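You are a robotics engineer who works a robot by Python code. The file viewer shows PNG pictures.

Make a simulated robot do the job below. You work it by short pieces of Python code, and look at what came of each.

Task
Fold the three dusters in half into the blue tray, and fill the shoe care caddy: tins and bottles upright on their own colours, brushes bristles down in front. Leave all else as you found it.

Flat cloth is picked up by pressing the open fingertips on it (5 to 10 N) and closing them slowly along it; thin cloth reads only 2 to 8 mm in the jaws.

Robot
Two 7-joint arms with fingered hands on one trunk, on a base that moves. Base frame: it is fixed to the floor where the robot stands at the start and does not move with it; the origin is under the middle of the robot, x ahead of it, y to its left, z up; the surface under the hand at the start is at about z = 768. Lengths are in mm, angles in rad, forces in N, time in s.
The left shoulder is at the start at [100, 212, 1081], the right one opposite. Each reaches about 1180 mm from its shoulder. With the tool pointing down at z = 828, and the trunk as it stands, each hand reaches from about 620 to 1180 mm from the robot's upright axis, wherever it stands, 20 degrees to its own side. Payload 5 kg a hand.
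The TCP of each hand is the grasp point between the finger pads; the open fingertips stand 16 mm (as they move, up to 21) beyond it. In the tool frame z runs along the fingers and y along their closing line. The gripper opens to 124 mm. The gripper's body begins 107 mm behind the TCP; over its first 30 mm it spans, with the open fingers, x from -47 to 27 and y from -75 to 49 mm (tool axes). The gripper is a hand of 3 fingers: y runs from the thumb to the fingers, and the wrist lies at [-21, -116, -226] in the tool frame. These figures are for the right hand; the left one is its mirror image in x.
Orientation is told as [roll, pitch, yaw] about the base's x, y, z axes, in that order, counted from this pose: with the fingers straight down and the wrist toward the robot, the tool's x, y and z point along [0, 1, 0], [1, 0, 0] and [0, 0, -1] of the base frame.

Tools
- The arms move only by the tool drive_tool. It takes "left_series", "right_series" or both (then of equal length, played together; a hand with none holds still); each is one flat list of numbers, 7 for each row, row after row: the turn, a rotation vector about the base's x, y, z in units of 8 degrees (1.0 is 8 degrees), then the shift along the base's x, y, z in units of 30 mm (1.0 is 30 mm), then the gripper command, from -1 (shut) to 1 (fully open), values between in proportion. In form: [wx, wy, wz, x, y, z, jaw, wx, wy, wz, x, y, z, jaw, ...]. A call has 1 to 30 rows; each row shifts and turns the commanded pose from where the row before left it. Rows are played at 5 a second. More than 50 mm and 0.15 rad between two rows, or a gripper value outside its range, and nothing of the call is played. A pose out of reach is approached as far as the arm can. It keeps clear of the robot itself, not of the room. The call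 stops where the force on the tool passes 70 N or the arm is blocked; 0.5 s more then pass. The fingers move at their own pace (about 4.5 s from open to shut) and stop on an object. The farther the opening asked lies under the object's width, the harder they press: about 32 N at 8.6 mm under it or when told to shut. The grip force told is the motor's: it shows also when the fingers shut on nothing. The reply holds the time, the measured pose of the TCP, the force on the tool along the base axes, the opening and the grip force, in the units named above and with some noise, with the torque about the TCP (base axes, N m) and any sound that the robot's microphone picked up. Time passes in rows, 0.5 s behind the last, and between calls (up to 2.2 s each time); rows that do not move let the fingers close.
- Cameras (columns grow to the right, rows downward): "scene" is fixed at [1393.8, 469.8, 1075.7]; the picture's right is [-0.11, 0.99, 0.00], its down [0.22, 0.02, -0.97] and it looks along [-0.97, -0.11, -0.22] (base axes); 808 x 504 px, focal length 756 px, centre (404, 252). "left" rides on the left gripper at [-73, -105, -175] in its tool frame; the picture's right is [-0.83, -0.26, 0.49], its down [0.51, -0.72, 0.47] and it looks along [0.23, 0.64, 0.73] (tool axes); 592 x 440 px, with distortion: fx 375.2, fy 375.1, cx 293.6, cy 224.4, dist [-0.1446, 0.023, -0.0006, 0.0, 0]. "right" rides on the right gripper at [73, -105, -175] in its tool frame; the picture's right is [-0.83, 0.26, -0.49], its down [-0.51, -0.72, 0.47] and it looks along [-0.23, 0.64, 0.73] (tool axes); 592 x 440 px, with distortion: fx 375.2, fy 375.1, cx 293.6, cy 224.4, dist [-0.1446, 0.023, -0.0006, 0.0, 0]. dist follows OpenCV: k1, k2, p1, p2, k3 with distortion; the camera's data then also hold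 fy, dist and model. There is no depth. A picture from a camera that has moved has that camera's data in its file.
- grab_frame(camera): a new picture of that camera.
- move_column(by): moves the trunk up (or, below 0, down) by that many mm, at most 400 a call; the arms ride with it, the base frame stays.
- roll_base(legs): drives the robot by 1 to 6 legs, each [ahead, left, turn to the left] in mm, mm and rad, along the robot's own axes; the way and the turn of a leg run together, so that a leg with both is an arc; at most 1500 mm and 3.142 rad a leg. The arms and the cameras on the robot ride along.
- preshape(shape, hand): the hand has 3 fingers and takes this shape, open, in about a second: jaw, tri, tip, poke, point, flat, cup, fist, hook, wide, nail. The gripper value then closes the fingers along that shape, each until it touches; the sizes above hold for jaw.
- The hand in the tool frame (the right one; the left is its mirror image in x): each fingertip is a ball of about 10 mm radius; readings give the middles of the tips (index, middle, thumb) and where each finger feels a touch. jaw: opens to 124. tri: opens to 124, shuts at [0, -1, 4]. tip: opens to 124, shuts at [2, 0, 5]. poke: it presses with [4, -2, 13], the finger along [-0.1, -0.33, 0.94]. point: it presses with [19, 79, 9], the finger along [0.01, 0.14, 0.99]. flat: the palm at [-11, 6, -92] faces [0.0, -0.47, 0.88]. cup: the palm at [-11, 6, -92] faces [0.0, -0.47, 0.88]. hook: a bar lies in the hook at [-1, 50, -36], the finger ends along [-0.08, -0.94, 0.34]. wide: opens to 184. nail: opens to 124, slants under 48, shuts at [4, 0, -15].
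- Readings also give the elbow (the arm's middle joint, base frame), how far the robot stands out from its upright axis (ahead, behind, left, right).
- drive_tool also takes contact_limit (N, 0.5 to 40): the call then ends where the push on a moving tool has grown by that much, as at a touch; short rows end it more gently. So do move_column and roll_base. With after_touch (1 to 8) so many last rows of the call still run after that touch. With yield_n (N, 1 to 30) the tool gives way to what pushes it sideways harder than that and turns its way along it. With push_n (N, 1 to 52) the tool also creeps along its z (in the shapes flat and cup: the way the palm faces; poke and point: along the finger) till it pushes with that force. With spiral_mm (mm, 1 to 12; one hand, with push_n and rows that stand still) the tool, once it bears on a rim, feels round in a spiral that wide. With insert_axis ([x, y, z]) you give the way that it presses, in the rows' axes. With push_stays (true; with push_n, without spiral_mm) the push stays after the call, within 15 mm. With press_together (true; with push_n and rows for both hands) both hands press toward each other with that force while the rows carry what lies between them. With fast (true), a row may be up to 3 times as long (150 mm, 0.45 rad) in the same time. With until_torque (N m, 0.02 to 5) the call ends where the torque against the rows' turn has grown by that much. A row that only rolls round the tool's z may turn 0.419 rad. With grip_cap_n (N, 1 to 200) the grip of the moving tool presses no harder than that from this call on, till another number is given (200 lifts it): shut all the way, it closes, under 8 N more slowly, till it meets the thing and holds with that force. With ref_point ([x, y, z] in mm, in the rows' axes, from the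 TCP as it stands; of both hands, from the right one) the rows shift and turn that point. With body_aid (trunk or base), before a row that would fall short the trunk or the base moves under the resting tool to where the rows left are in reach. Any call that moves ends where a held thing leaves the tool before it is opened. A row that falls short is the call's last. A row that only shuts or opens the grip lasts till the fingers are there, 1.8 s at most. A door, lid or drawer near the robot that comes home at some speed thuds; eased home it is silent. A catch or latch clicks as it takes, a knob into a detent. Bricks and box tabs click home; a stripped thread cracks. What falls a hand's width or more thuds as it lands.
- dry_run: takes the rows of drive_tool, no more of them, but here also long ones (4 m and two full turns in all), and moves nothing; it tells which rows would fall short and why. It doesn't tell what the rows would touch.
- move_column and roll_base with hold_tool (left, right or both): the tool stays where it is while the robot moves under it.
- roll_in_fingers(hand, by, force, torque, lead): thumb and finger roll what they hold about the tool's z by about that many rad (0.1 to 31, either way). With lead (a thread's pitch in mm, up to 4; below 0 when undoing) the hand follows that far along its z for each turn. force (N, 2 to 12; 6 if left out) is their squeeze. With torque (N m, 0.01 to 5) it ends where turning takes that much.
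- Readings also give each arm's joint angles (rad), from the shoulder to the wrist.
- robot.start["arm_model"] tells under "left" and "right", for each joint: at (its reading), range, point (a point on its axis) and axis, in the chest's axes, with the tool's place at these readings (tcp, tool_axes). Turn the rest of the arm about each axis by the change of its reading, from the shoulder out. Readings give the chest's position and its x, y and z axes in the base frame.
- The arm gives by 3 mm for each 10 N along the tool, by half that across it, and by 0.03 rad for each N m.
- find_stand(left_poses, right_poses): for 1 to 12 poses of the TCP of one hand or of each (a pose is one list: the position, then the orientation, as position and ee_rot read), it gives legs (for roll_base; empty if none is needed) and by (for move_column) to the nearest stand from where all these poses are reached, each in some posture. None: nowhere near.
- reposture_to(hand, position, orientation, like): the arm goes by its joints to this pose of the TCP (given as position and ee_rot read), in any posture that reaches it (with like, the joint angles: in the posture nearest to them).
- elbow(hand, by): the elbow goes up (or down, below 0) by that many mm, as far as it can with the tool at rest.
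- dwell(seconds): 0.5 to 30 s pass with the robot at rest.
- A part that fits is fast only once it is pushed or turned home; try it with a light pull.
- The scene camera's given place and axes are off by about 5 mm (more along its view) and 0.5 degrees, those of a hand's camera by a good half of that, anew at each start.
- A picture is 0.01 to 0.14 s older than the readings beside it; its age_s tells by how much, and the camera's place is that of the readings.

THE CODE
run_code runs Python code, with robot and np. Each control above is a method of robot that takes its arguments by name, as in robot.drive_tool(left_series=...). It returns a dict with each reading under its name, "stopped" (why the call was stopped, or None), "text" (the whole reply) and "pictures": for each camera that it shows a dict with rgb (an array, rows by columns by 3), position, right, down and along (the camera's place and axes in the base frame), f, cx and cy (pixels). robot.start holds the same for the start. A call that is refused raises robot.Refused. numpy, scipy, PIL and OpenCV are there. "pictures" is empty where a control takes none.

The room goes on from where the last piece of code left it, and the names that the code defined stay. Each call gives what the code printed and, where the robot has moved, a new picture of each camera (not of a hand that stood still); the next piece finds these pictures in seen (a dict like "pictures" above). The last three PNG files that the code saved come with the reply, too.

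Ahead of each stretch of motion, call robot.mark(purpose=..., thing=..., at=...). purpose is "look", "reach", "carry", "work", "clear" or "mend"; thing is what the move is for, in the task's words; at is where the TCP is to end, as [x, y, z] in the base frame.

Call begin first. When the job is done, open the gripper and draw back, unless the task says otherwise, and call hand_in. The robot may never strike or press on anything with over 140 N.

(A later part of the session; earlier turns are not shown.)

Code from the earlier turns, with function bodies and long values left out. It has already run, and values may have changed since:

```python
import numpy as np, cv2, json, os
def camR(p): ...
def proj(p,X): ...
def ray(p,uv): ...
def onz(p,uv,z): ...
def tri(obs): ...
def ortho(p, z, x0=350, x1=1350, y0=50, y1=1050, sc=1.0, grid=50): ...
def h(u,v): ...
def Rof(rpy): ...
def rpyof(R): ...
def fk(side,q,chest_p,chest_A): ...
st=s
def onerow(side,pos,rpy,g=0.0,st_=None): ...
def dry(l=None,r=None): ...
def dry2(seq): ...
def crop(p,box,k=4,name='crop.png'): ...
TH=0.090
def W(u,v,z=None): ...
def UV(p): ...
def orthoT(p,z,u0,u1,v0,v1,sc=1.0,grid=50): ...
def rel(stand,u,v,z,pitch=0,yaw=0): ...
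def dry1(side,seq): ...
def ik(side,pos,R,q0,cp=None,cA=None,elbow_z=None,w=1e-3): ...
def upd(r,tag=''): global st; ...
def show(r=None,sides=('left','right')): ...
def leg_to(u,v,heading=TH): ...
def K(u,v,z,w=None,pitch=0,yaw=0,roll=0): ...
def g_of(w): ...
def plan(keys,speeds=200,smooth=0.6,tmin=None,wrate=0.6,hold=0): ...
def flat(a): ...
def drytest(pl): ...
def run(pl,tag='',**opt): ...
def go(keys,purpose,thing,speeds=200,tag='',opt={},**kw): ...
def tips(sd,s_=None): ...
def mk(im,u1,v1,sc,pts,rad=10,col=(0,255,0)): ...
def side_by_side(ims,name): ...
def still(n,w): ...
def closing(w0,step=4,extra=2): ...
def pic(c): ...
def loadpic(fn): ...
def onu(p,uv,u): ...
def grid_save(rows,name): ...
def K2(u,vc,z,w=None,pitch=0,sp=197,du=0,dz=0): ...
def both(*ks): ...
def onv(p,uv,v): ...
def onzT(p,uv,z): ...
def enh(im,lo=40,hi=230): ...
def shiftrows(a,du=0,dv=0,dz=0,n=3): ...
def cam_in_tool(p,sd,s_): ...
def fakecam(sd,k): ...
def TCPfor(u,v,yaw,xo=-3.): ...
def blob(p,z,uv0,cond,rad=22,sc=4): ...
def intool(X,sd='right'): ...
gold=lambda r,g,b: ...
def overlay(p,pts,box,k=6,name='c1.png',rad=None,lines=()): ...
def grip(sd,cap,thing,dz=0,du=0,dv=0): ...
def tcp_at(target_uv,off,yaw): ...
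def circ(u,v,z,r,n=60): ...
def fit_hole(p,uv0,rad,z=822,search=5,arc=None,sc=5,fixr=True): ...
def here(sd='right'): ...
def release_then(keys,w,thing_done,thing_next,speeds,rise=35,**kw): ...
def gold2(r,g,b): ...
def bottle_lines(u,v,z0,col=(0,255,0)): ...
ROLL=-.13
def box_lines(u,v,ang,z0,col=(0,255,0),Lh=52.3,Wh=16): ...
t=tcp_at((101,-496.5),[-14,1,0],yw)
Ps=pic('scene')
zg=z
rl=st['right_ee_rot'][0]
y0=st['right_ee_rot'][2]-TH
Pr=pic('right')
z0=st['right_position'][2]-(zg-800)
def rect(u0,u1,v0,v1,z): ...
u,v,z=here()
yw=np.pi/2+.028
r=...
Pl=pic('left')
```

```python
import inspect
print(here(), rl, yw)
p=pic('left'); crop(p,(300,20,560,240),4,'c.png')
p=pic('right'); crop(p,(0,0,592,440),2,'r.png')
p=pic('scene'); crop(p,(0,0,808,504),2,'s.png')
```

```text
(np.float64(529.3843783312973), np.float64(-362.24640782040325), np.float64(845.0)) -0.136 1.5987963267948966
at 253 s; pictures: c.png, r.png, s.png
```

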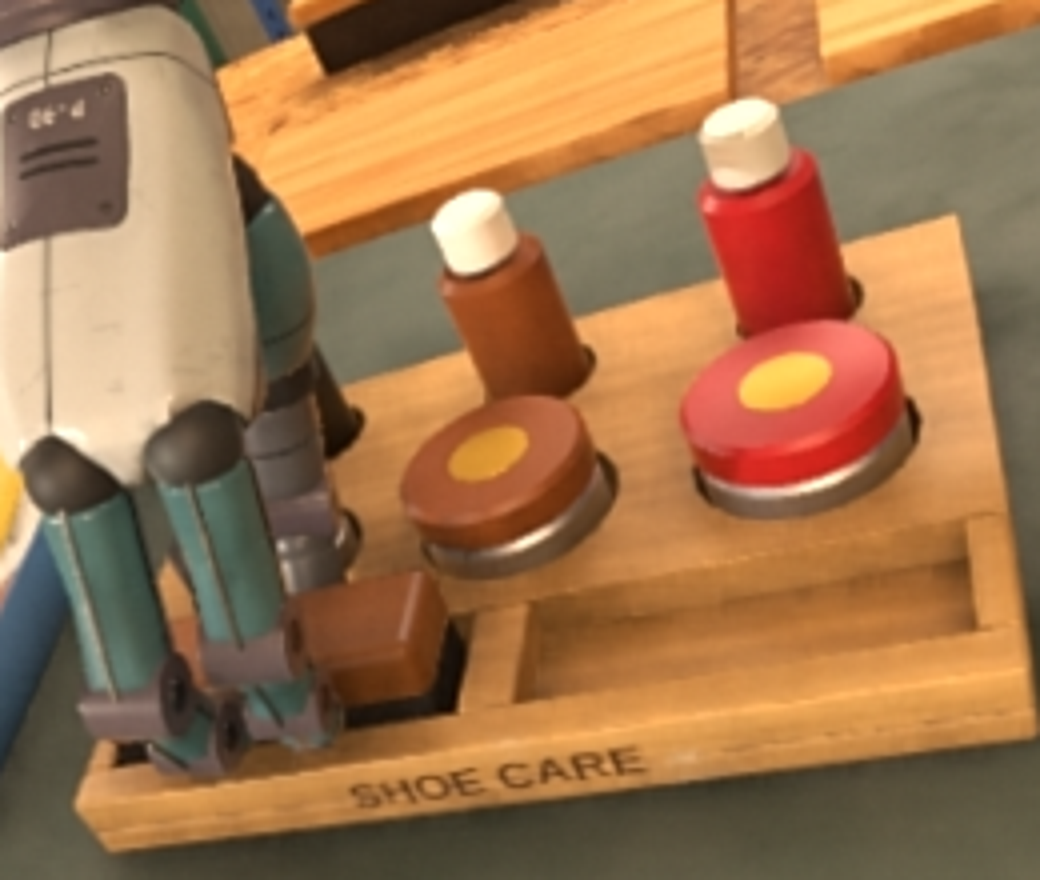

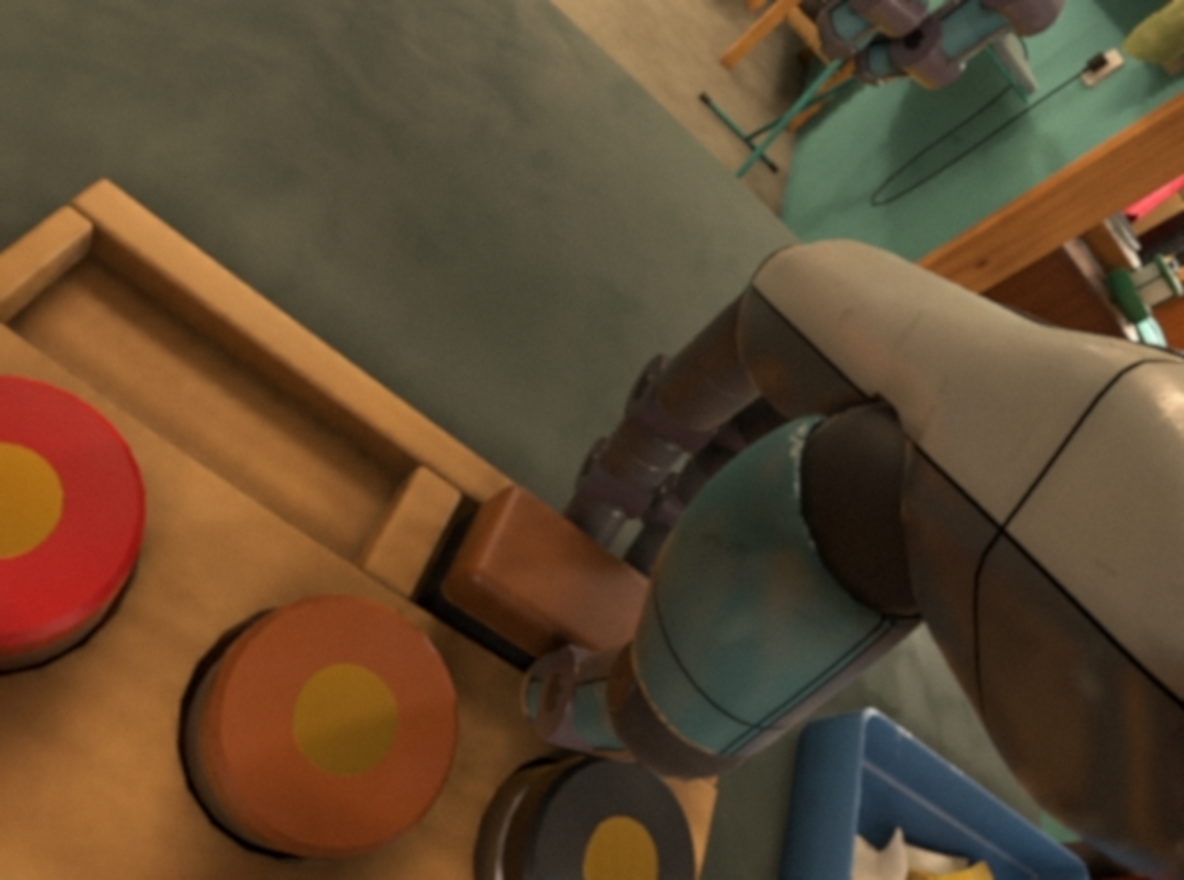

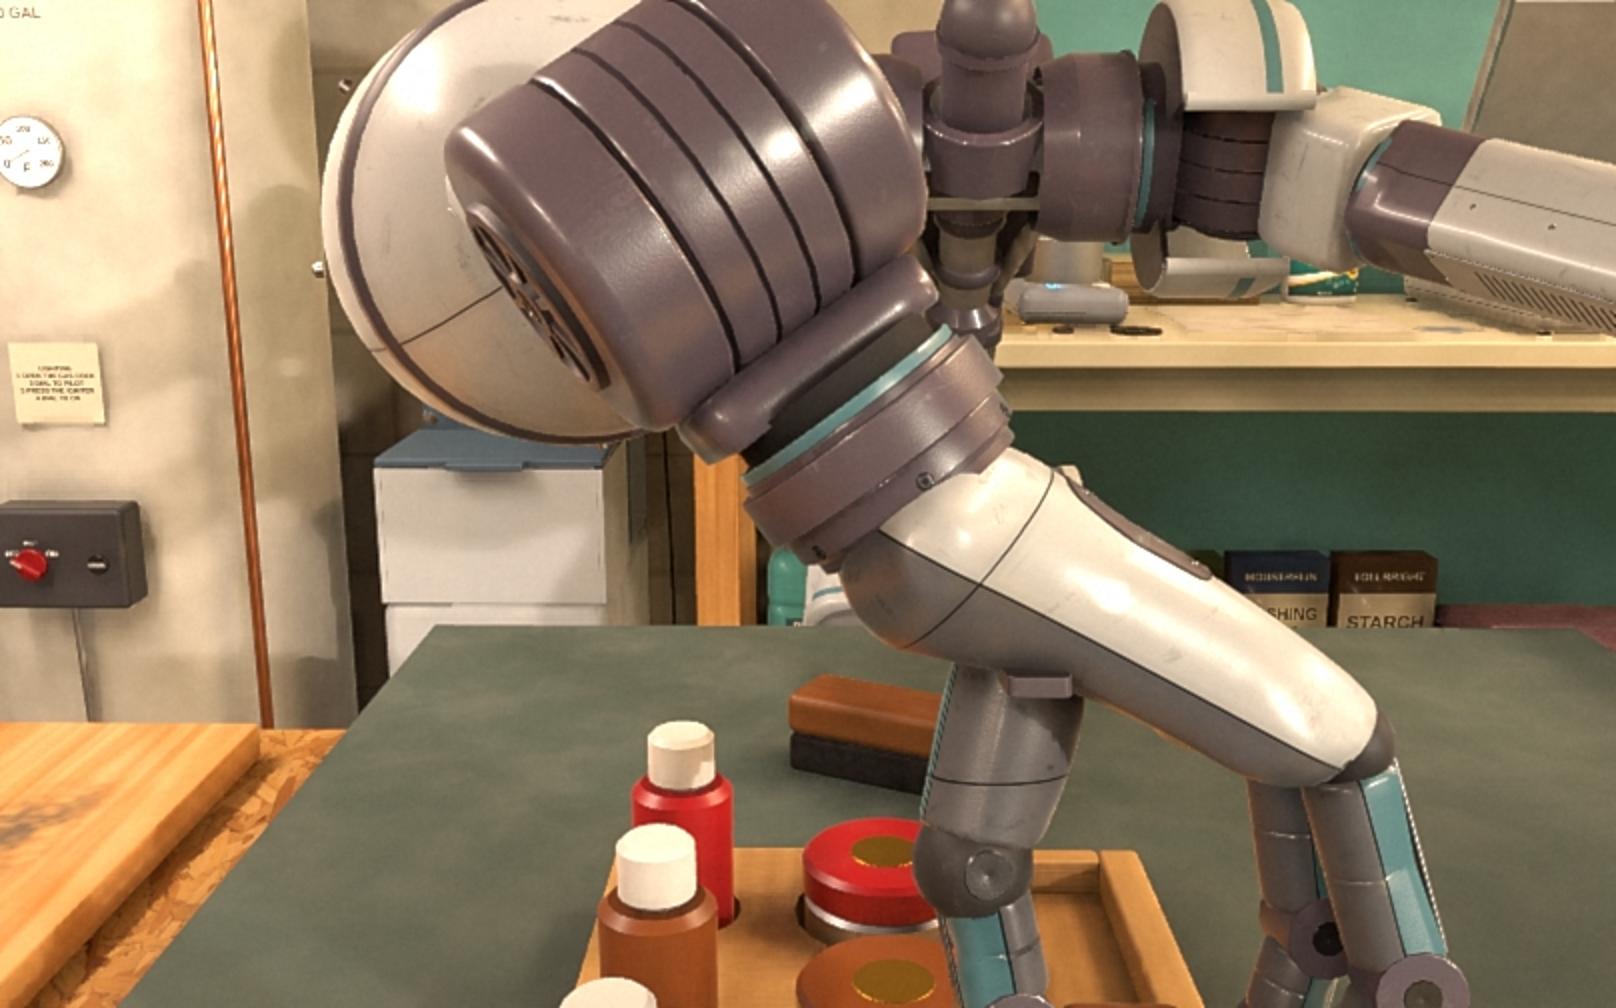

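```python
u,v,z=here()
cA=np.array([233.5,-411.])
for yA in (-0.464,2.678):
    t=tcp_at(cA,[14,1,0],yA)
    keys=[K(u,v,z+48,43,yaw=yw,roll=rl),K(400,-365,912,56,yaw=yw+(yA-yw)*0.4,roll=-0.04),K(t[0]+25,t[1]+8,905,56,yaw=yw+(yA-yw)*0.9),K(*t,882,56,yaw=yA)]
    pl=plan({'right':keys},[110,200,200,120],wrate=0.65)
    print(yA,t,len(pl['right']),drytest(pl))
print(st['right_joints'] if 'right_joints' in st else [k for k in st.keys()])
```

```text
-0.464 [ 226.34032788 -423.07224482] 22 every row is in reach
2.678 [ 240.65475394 -398.92483971] 15 every row is in reach
['stopped', 'text', 'time_s', 'left_position', 'left_ee_rot', 'left_ft_force', 'left_wrist_torque', 'left_width', 'left_grip_force', 'left_shape', 'left_fingertips', 'left_joint angles', 'left_elbow', 'right_position', 'right_ee_rot', 'right_ft_force', 'right_wrist_torque', 'right_width', 'right_grip_force', 'right_shape', 'right_fingertips', 'right_joint angles', 'right_elbow', 'trunk travel left (down, up)', 'robot x, y, heading', 'stands out', 'chest position', 'chest axes', 'pictures', 'arm_model', "left joints allow a turn about the tool's z of", "right joints allow a turn about the tool's z of", 'left_mean force', 'left_touch', 'right_mean force', 'right_touch', 'stopped in row 5 (left hand)', 'stopped in row 15 (right hand)', 'stopped in row 9 (left hand)', 'stopped in row 8 (right hand)', 'stopped in row 7 (right hand)']
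at 253 s; pictures: scene
```

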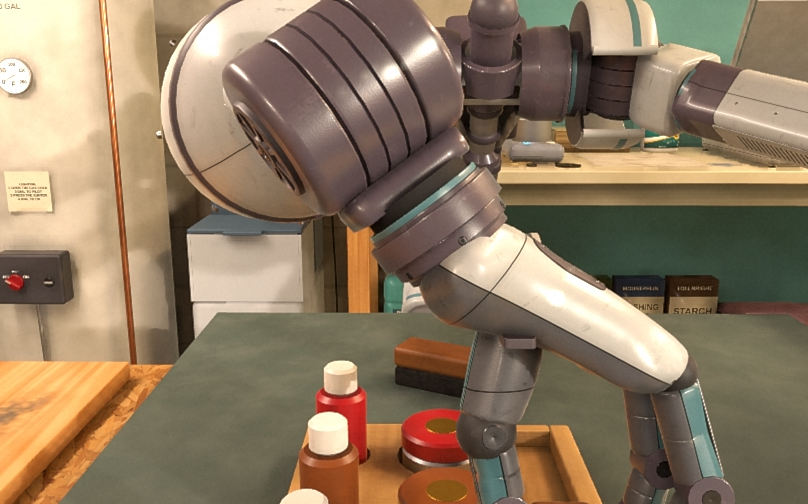

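```python
print(st['right_joint angles'], st['right_elbow'], UV(st['right_elbow']))
am=robot.start['arm_model']['right']
print(am if not isinstance(am,dict) else {k:v for k,v in am.items()})
print(st['chest position'],st['chest axes'])
print(st["right joints allow a turn about the tool's z of"])
print(st['text'])
```

```text
[2.108, 0.188, -1.258, 0.595, 1.848, -1.332, -1.318] [637.0, 235.0, 1044.9] [ 100.89493684 -606.52305127]
{'at': [2.35462, 0.41661, -1.38998, 1.93766, 1.13377, -1.69611, 1.45299], 'range': [[-1.15192, 2.96706], [-0.40143, 2.56563], [-2.56563, 2.56563], [0.03491, 2.51327], [-2.86234, 2.86234], [-2.00713, 2.00713], [-3.00197, 3.00197]], 'point': [[20.0, -128.0, 0.0], [20.0, -211.7, 0.0], [112.9, -269.8, 92.7], [335.4, -373.0, 323.5], [346.7, -235.8, 371.6], [320.4, 59.9, 416.5], [373.1, 60.0, 400.9]], 'axis': [[0.0, -1.0, 0.0], [0.706, 0.0, -0.7082], [0.6476, -0.4047, 0.6456], [-0.746, -0.1644, 0.6453], [-0.0876, 0.9849, 0.1496], [0.2824, -0.1195, 0.9518], [0.9588, 0.0016, -0.2842]], 'slides': [False, False, False, False, False, False, False], 'tcp': [547.6, 81.7, 304.1], 'tool_axes': [[-0.0009, 1.0, 0.0024], [0.804, -0.0007, 0.5946], [0.5946, 0.0025, -0.804]]}
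[124.7, 461.8, 1092.9] [[0.802, 0.067, -0.5936], [-0.0833, 0.9965, 0.0], [0.5916, 0.0494, 0.8048]]
[3.316, -0.175]
time_s: 253.2
left_position: [971.6, 733.5, 950.7]
left_ee_rot: [-0.003, -0.25, -0.904]
left_ft_force: [0.3, 0.2, 0.0]
left_wrist_torque: [-0.03, 0.03, -0.04]
left_width: 42.4
left_grip_force: 0.0
left_shape: jaw
left_fingertips: [[-8.3, 31.3, 5.2], [16.0, 32.8, 4.9], [0.2, -33.0, 3.8]]
left_joint angles: [1.906, 0.665, -0.866, 1.237, 1.634, -1.197, -0.578]
left_elbow: [481.9, 978.9, 986.9]
right_position: [1041.8, 516.8, 845.0]
right_ee_rot: [-0.135, 0.002, 1.689]
right_ft_force: [-0.2, 0.0, 0.2]
right_wrist_torque: [0.04, -0.05, -0.03]
right_width: 29.4
right_grip_force: 12.2
right_shape: jaw
right_fingertips: [[9.6, 24.0, 5.1], [-16.0, 24.3, 5.4], [-0.4, -27.7, 3.3]]
right_touch: [[8.8, 17.1, 4.5], [-15.5, 16.0, 5.1], [-0.3, -19.6, 3.8]]
right_joint angles: [2.108, 0.188, -1.258, 0.595, 1.848, -1.332, -1.318]
right_elbow: [637.0, 235.0, 1044.9]
right joints allow a turn about the tool's z of: [3.316, -0.175]
trunk travel left (down, up): [-270.0, 294.0]
robot x, y, heading: [45.4, 455.2, 0.084]
stands out: [1050.0, 300.0, 580.0, 360.0]
chest position: [124.7, 461.8, 1092.9]
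chest axes: [[0.802, 0.067, -0.5936], [-0.0833, 0.9965, 0.0], [0.5916, 0.0494, 0.8048]]
stopped in row 8 (right hand): the force on the tool changed by as much as was asked; the commanded pose now lies on the row's line, as far along as the tool got
at 253 s; pictures: none, as the robot has not moved
```

```python
u,v,z=here()
yA=2.678
t=tcp_at(cA,[14,1,0],yA)
keys=[K(u,v,z+46,43,yaw=yw,roll=rl),K(410,-368,908,56,yaw=yw+(yA-yw)*0.3,roll=-0.04),K(t[0]+25,t[1]+5,903,56,yaw=yw+(yA-yw)*0.92),K(*t,882,56,yaw=yA)]
full=keys+[K(*t,835.5,56,yaw=yA),K(*t,890,56,yaw=yA),K(430,-362,893,56,yaw=1.6),K(430,-362,842,56,yaw=1.6)]
pl=plan({'right':full},[200]*8,wrate=0.7); print(len(pl['right']),drytest(pl))
ok='every row is in reach' in drytest(pl)
if ok:
    robot.mark(purpose='clear',thing='brush',at=flat(W(u,v,z+46)))
    r=run({'right':still(1,43)}); show(r,['right'])
    r=go({'right':keys},'reach','brush',speeds=[110,200,200,120],wrate=0.65); show(r,['right'])
    print(here(),st['right_joint angles'],st['right_elbow'])
    p=pic('right'); im=orthoT(p,835,140,330,-500,-320,4,20)
    p2=pic('left'); crop(p2,(300,20,560,240),4,'c.png')
```

```text
25 every row is in reach
t 254.7 stopped None base [45.4, 455.2, 0.084] chest [124.8, 461.8, 1092.9]
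  right uvz [ 529.4 -362.2] 844.6 rpy [-0.135  0.002  1.599] F [-0.3, -0.1, -0.1] w 41.3 grip 0.0
     q [2.108, 0.188, -1.258, 0.595, 1.848, -1.332, -1.318] elbow uvz [ 101. -606.] 1044.9 tips [[8.7, 30.5, 5.2], [-15.6, 31.3, 5.7], [-0.4, -32.9, 3.7]]
   left_mean force [0.32, 0.19, -0.05]
   right_mean force [-0.29, 0.01, 0.47]
t 257.9 stopped None base [45.4, 455.2, 0.084] chest [124.9, 461.8, 1092.8]
  right uvz [ 240.  -399.3] 882.4 rpy [-2.000e-03  2.000e-03  2.673e+00] F [-0.1, 0.1, 0.0] w 52.4 grip 0.0
     q [2.08, 0.513, -1.316, 1.452, 2.093, -1.827, -1.62] elbow uvz [  57. -754.] 1034.8 tips [[8.8, 36.1, 4.4], [-16.5, 38.2, 5.2], [0.4, -39.0, 3.9]]
(np.float64(239.98408395162525), np.float64(-399.2854360603443), np.float64(882.4)) [2.08, 0.513, -1.316, 1.452, 2.093, -1.827, -1.62] [606.1, 84.1, 1034.8]
at 258 s; pictures: scene, right, c.png
```

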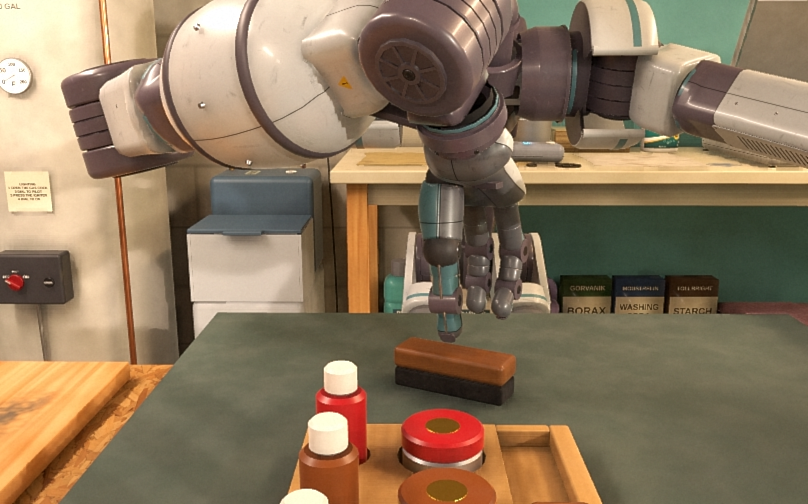

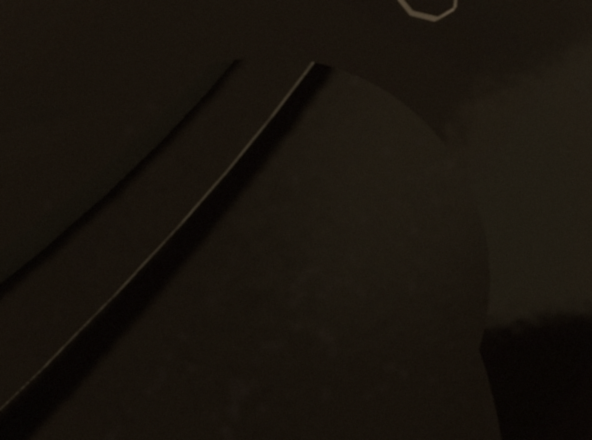

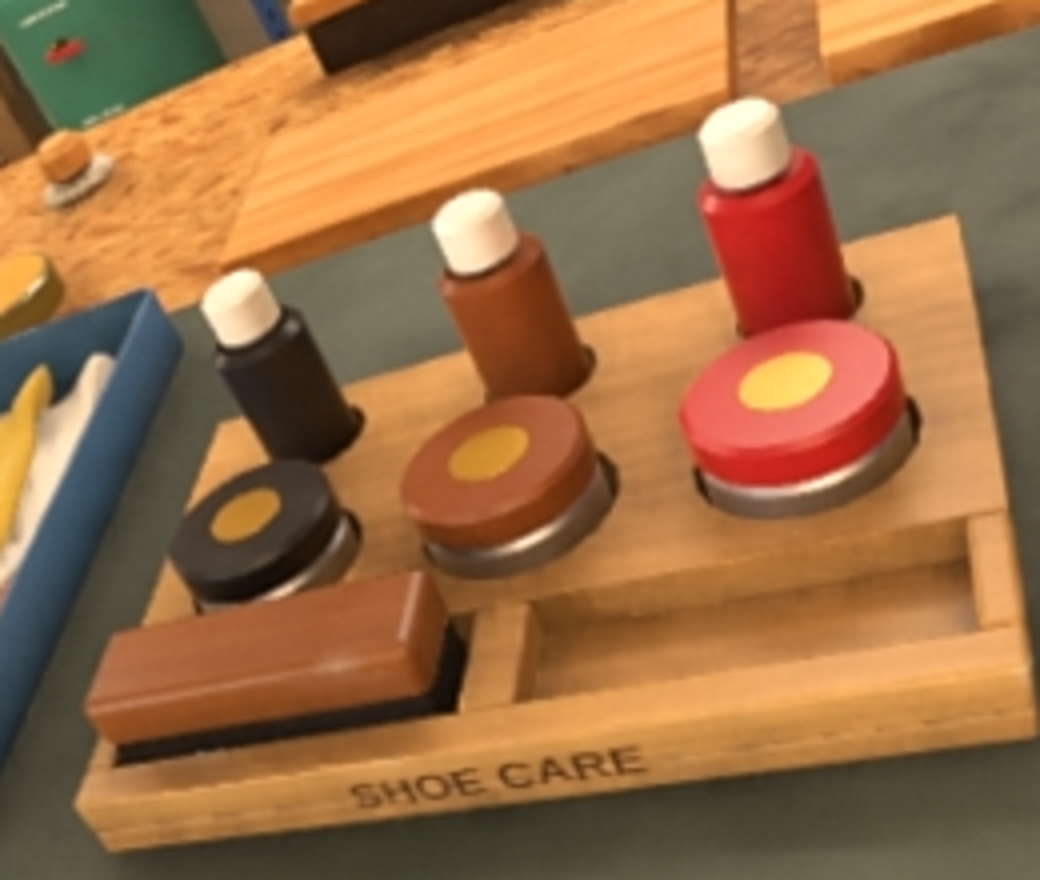

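```python
ps=pic('scene'); pl_=pic('left')
L=box_lines(233.5,-411,np.radians(63.4),800)
overlay(ps,[],(360,270,560,420),6,'o1.png',lines=L)
from PIL import Image
Image.fromarray(pl_['rgb']).resize((1184,880)).save('l.png')
```

```text
at 258 s; pictures: o1.png, l.png
```

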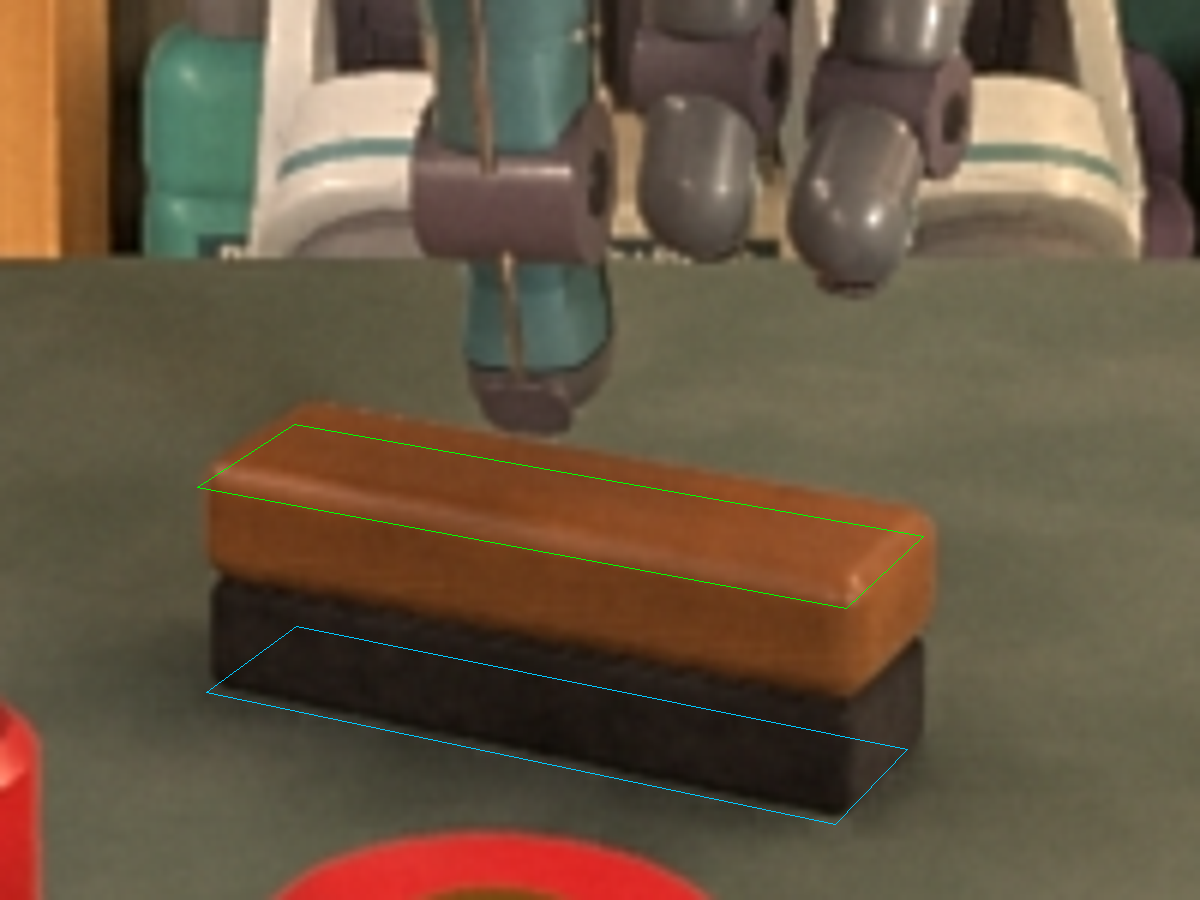

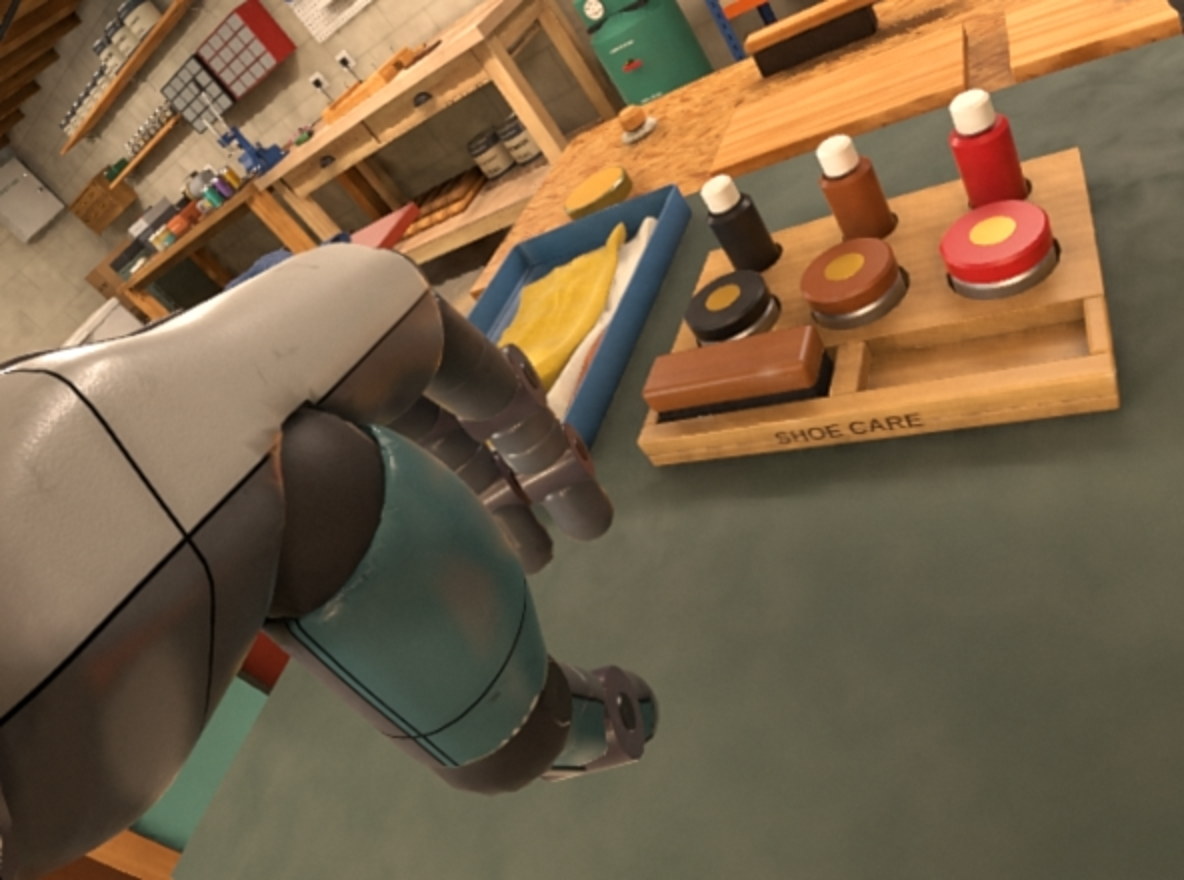

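```python
Rr=Rof(st['right_ee_rot']); P=np.array(st['right_position'])
tips=[P+Rr@np.array(t) for t in st['right_fingertips']]
overlay(ps,tips,(400,270,540,380),8,'o1.png',rad=10,lines=L)
print([ (UV(t).round(1),round(t[2],1)) for t in tips])
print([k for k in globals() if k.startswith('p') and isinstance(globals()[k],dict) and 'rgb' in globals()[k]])
```

```text
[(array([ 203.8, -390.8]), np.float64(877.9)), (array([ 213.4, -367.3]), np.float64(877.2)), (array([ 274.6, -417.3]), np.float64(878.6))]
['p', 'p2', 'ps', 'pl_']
at 258 s; pictures: o1.png
```

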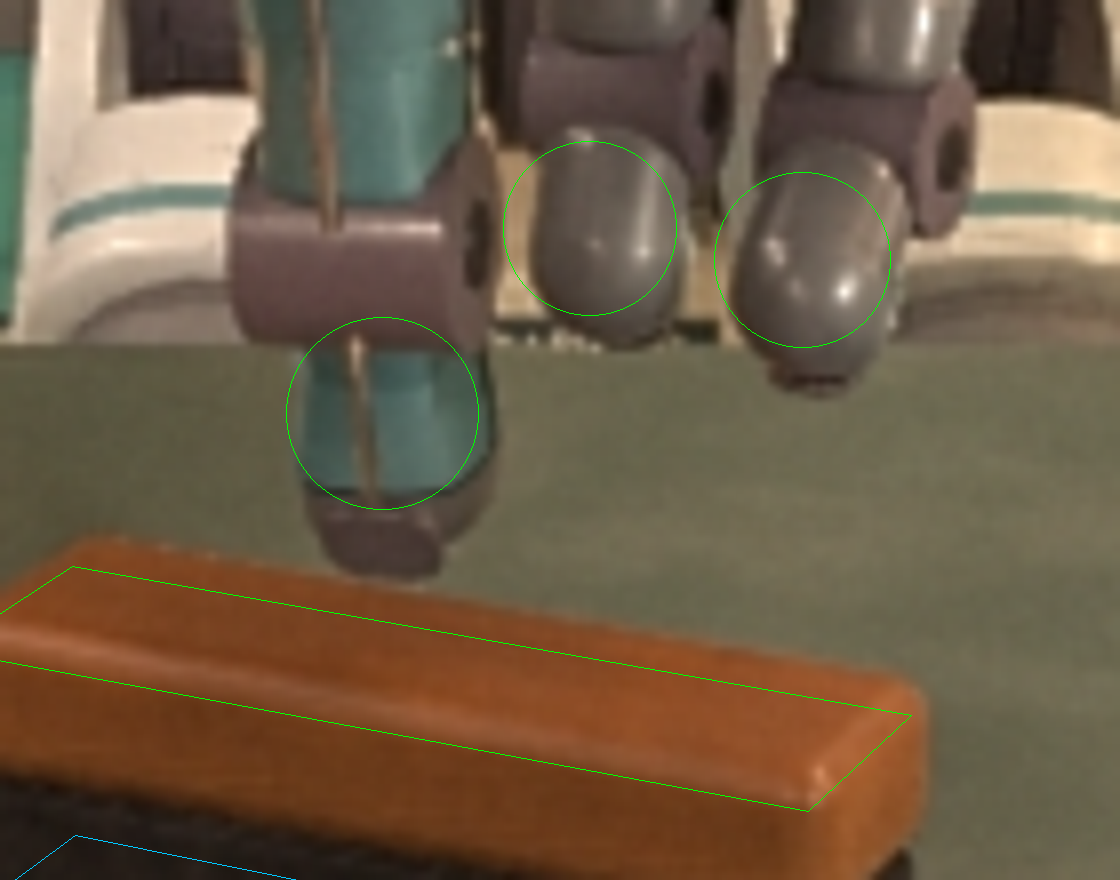

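```python
t2=t+np.array([-1.5,0.5])
r=go({'right':[K(*t2,836.5,56,yaw=yA)]},'reach','brush',speeds=[70],opt=dict(contact_limit=5)); show(r,['right'])
ps=pic('scene'); crop(ps,(370,280,550,420),6,'o0.png')
if not r['stopped']:
    r=grip('right',12,'brush'); show(r,['right']); print(st.get('right_touch'))
ps=pic('scene'); overlay(ps,[],(370,280,550,420),6,'o1.png',lines=L)
```

```text
t 260.6 stopped None base [45.4, 455.2, 0.084] chest [124.6, 461.5, 1093.9]
  right uvz [ 239.8 -397.5] 836.4 rpy [0.    0.    2.682] F [-0.2, 0.0, -0.1] w 52.4 grip 0.1
     q [2.03, 0.51, -1.339, 1.449, 2.047, -1.794, -1.662] elbow uvz [  54. -753.] 1013.9 tips [[8.8, 36.1, 4.4], [-16.5, 38.2, 5.2], [0.4, -39.0, 3.9]]
t 262.2 stopped None base [45.4, 455.2, 0.084] chest [124.7, 461.5, 1093.9]
  right uvz [ 240.  -397.4] 836.3 rpy [0.    0.    2.682] F [-0.2, 0.0, -0.2] w 30.0 grip 12.2
     q [2.028, 0.511, -1.339, 1.449, 2.047, -1.794, -1.663] elbow uvz [  54. -753.] 1013.9 tips [[8.3, 25.4, 4.1], [-15.7, 23.9, 3.4], [0.2, -27.5, 3.8]]
   left_mean force [0.2, 0.22, -0.1]
   right_mean force [-0.28, 0.02, -0.04]
   right_touch [[7.8, 18.3, 4.7], [-14.6, 17.0, 4.8], [-0.4, -18.4, 3.5]]
[[7.8, 18.3, 4.7], [-14.6, 17.0, 4.8], [-0.4, -18.4, 3.5]]
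at 262 s; pictures: scene, right, o0.png, o1.png
```

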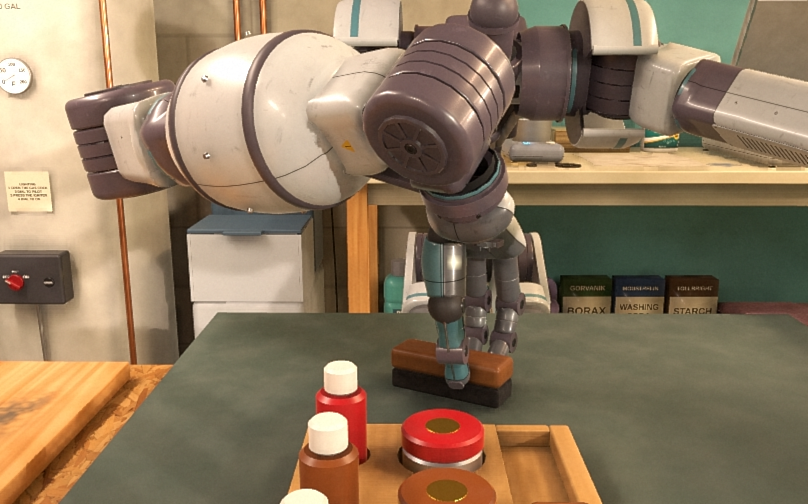

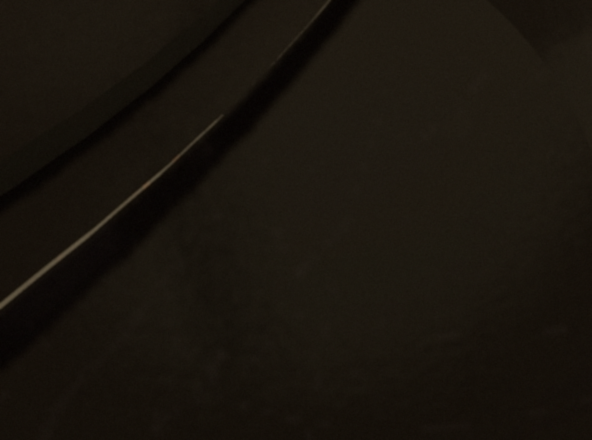

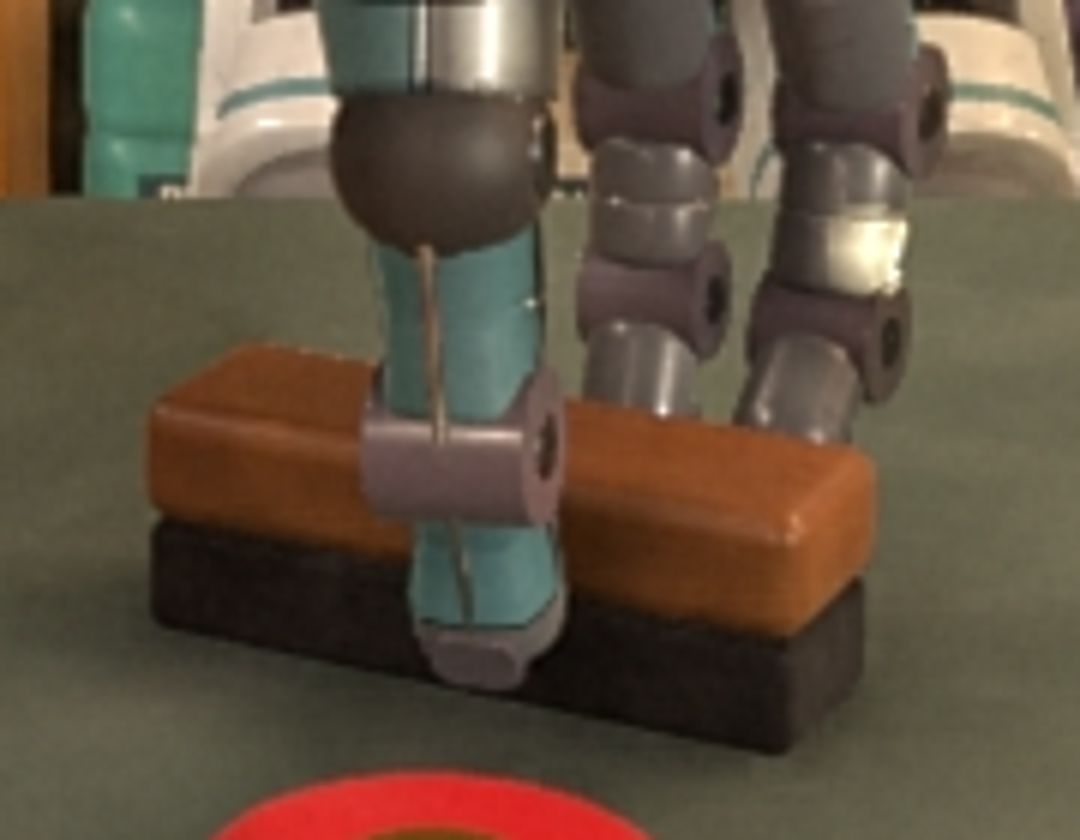

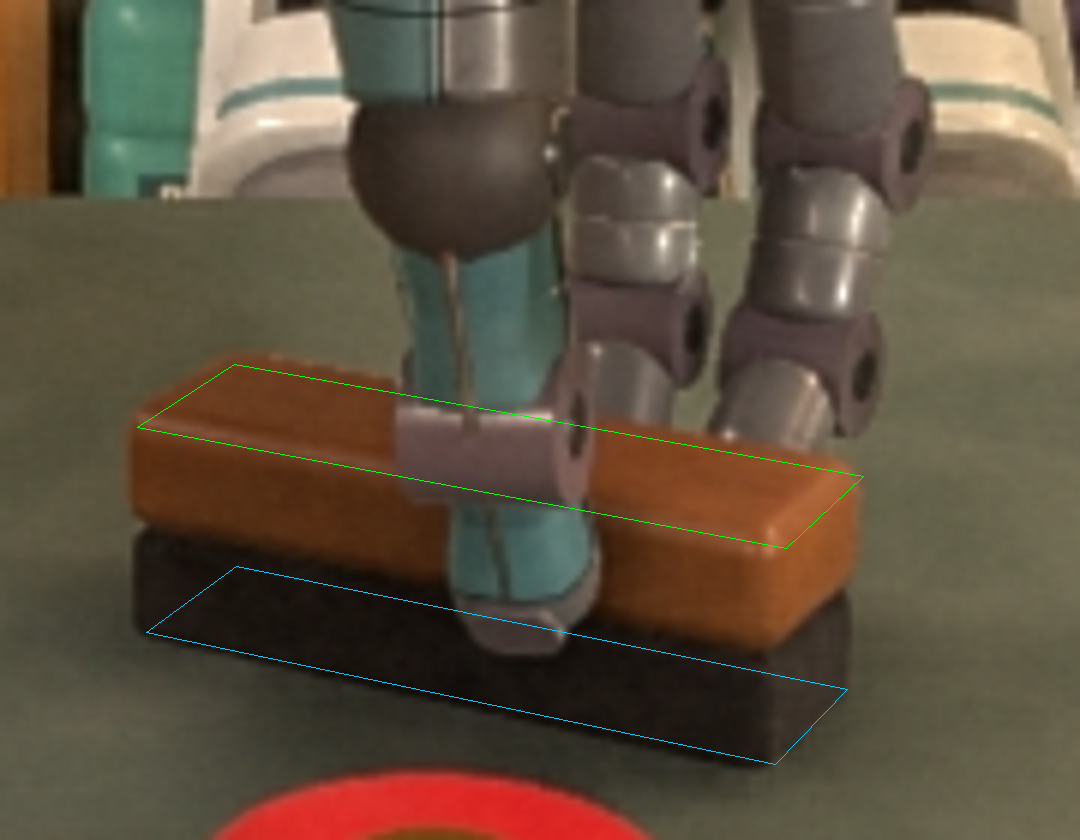

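```python
u,v,z=here()
ywA=np.pi/2+0.028
keys=[K(u+3,v+2,z+35,0,yaw=yA),K(310,-378,897,0,yaw=yA+(ywA-yA)*0.5),K(420,-362,892,0,yaw=ywA+0.03),K(430,-362,867,0,yaw=ywA)]
r=go({'right':keys},'carry','brush',speeds=[110,170,170,80],wrate=0.6); show(r,['right']); print(st.get('right_touch'))
u,v,z=here()
pr=pic('right'); pl_=pic('left'); ps=pic('scene')
Lb=box_lines(u-14,v+1,0,z-36.3)
Ls=[(rect(360,471,-381,-341,822),(255,0,255))]
```

```text
t 266.1 stopped None base [45.4, 455.2, 0.084] chest [124.7, 461.7, 1092.9]
  right uvz [ 429.9 -362.6] 867.1 rpy [-0.002 -0.002  1.603] F [-0.3, 0.1, -0.8] w 29.7 grip 12.1
     q [2.11, 0.403, -1.342, 1.052, 1.939, -1.33, -1.016] elbow uvz [  77. -705.] 1045.0 tips [[8.3, 25.4, 4.1], [-15.7, 23.9, 3.4], [0.2, -27.5, 3.8]]
   right_touch [[9.4, 16.2, 5.1], [-14.8, 16.8, 4.4], [-0.4, -18.9, 3.6]]
[[9.4, 16.2, 5.1], [-14.8, 16.8, 4.4], [-0.4, -18.9, 3.6]]
at 266 s; pictures: scene, right
```

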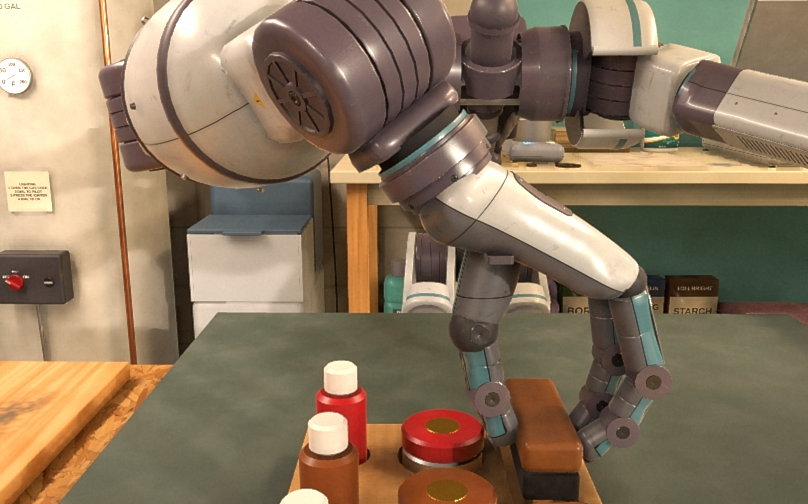

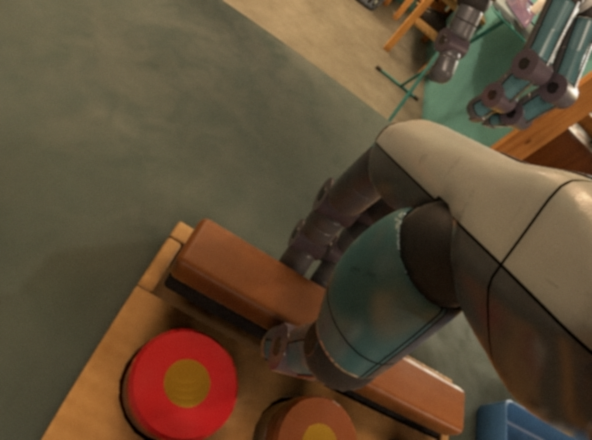

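```python
overlay(pr,[],(120,190,360,380),5,'o1.png',lines=Lb+Ls)
overlay(pl_,[],(400,110,580,230),7,'o2.png',lines=Lb+Ls)
overlay(ps,[],(470,360,630,504),7,'o3.png',lines=Lb+Ls)
```

```text
at 266 s; pictures: o1.png, o2.png, o3.png
```

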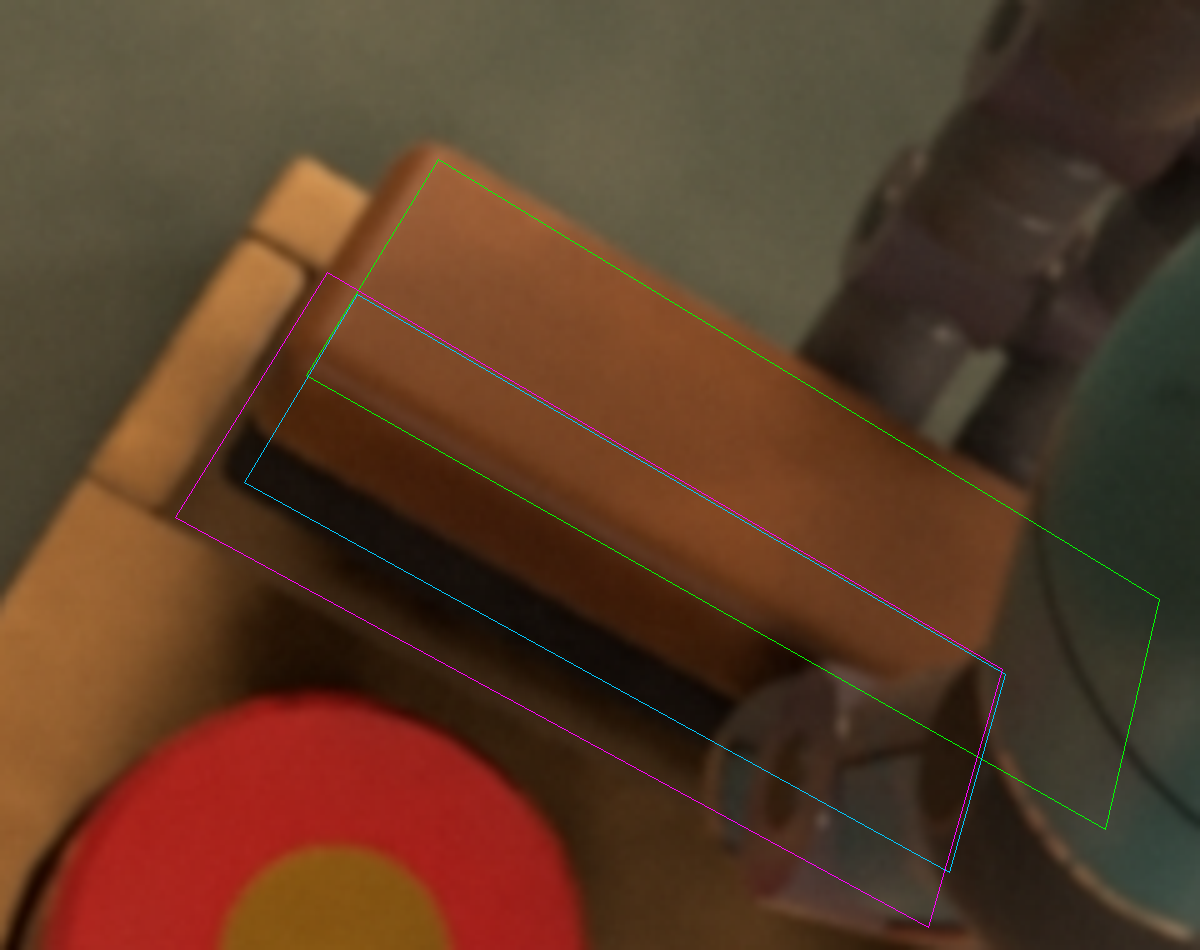

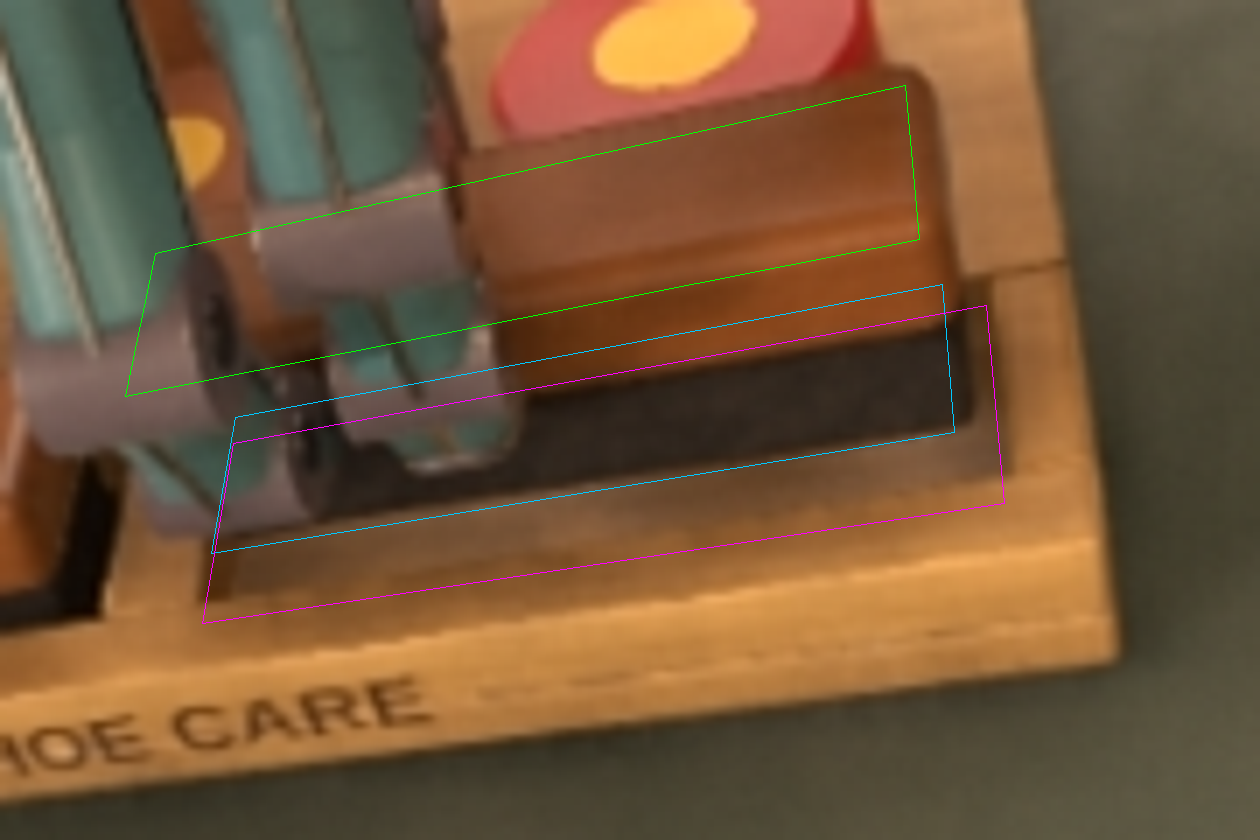

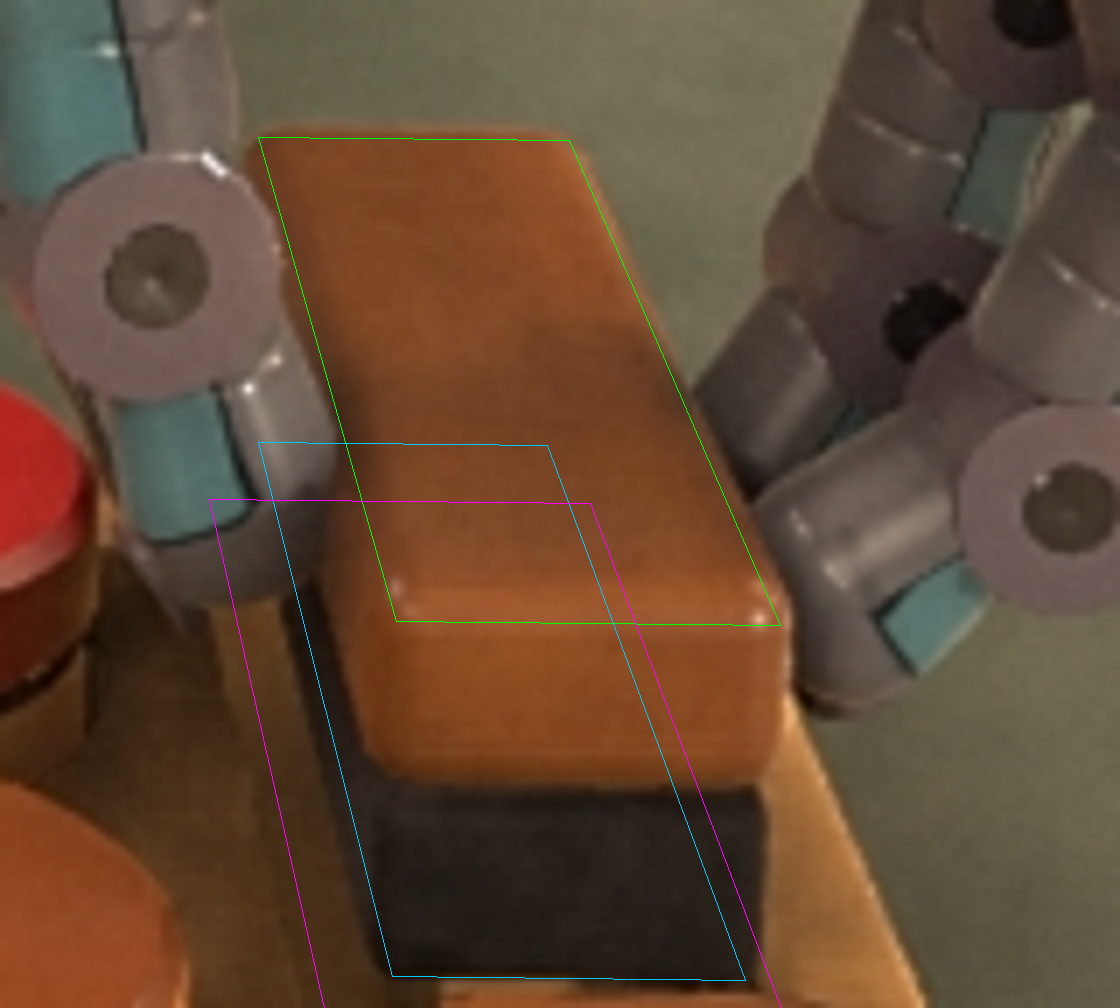

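```python
r=go({'right':[K(430.3,-362.3,840,0,yaw=ywA)]},'carry','brush',speeds=[40],opt=dict(contact_limit=3)); show(r,['right'])
pr=pic('right'); pl_=pic('left')
crop(pr,(120,190,400,440),4,'o1.png'); crop(pl_,(300,20,580,240),4,'o2.png')
```

```text
t 268.1 stopped stopped in row 7 (right hand): the force on the tool changed by as much as was asked; the commanded pose now lies on the row's line, as far along as the tool got base [45.4, 455.2, 0.084] chest [124.7, 461.7, 1092.8]
  right uvz [ 430.3 -362.3] 846.3 rpy [-0.002 -0.002  1.594] F [0.2, 0.0, 0.3] w 29.4 grip 11.9
     q [2.082, 0.405, -1.335, 1.056, 1.922, -1.312, -1.018] elbow uvz [  76. -706.] 1033.0 tips [[9.0, 23.9, 5.7], [-15.7, 23.9, 3.4], [1.9, -26.8, 2.8]]
   right_touch [[8.9, 17.1, 6.0], [-15.1, 16.1, 4.5], [-0.3, -18.8, 4.1]]
at 268 s; pictures: scene, right, o1.png, o2.png
```

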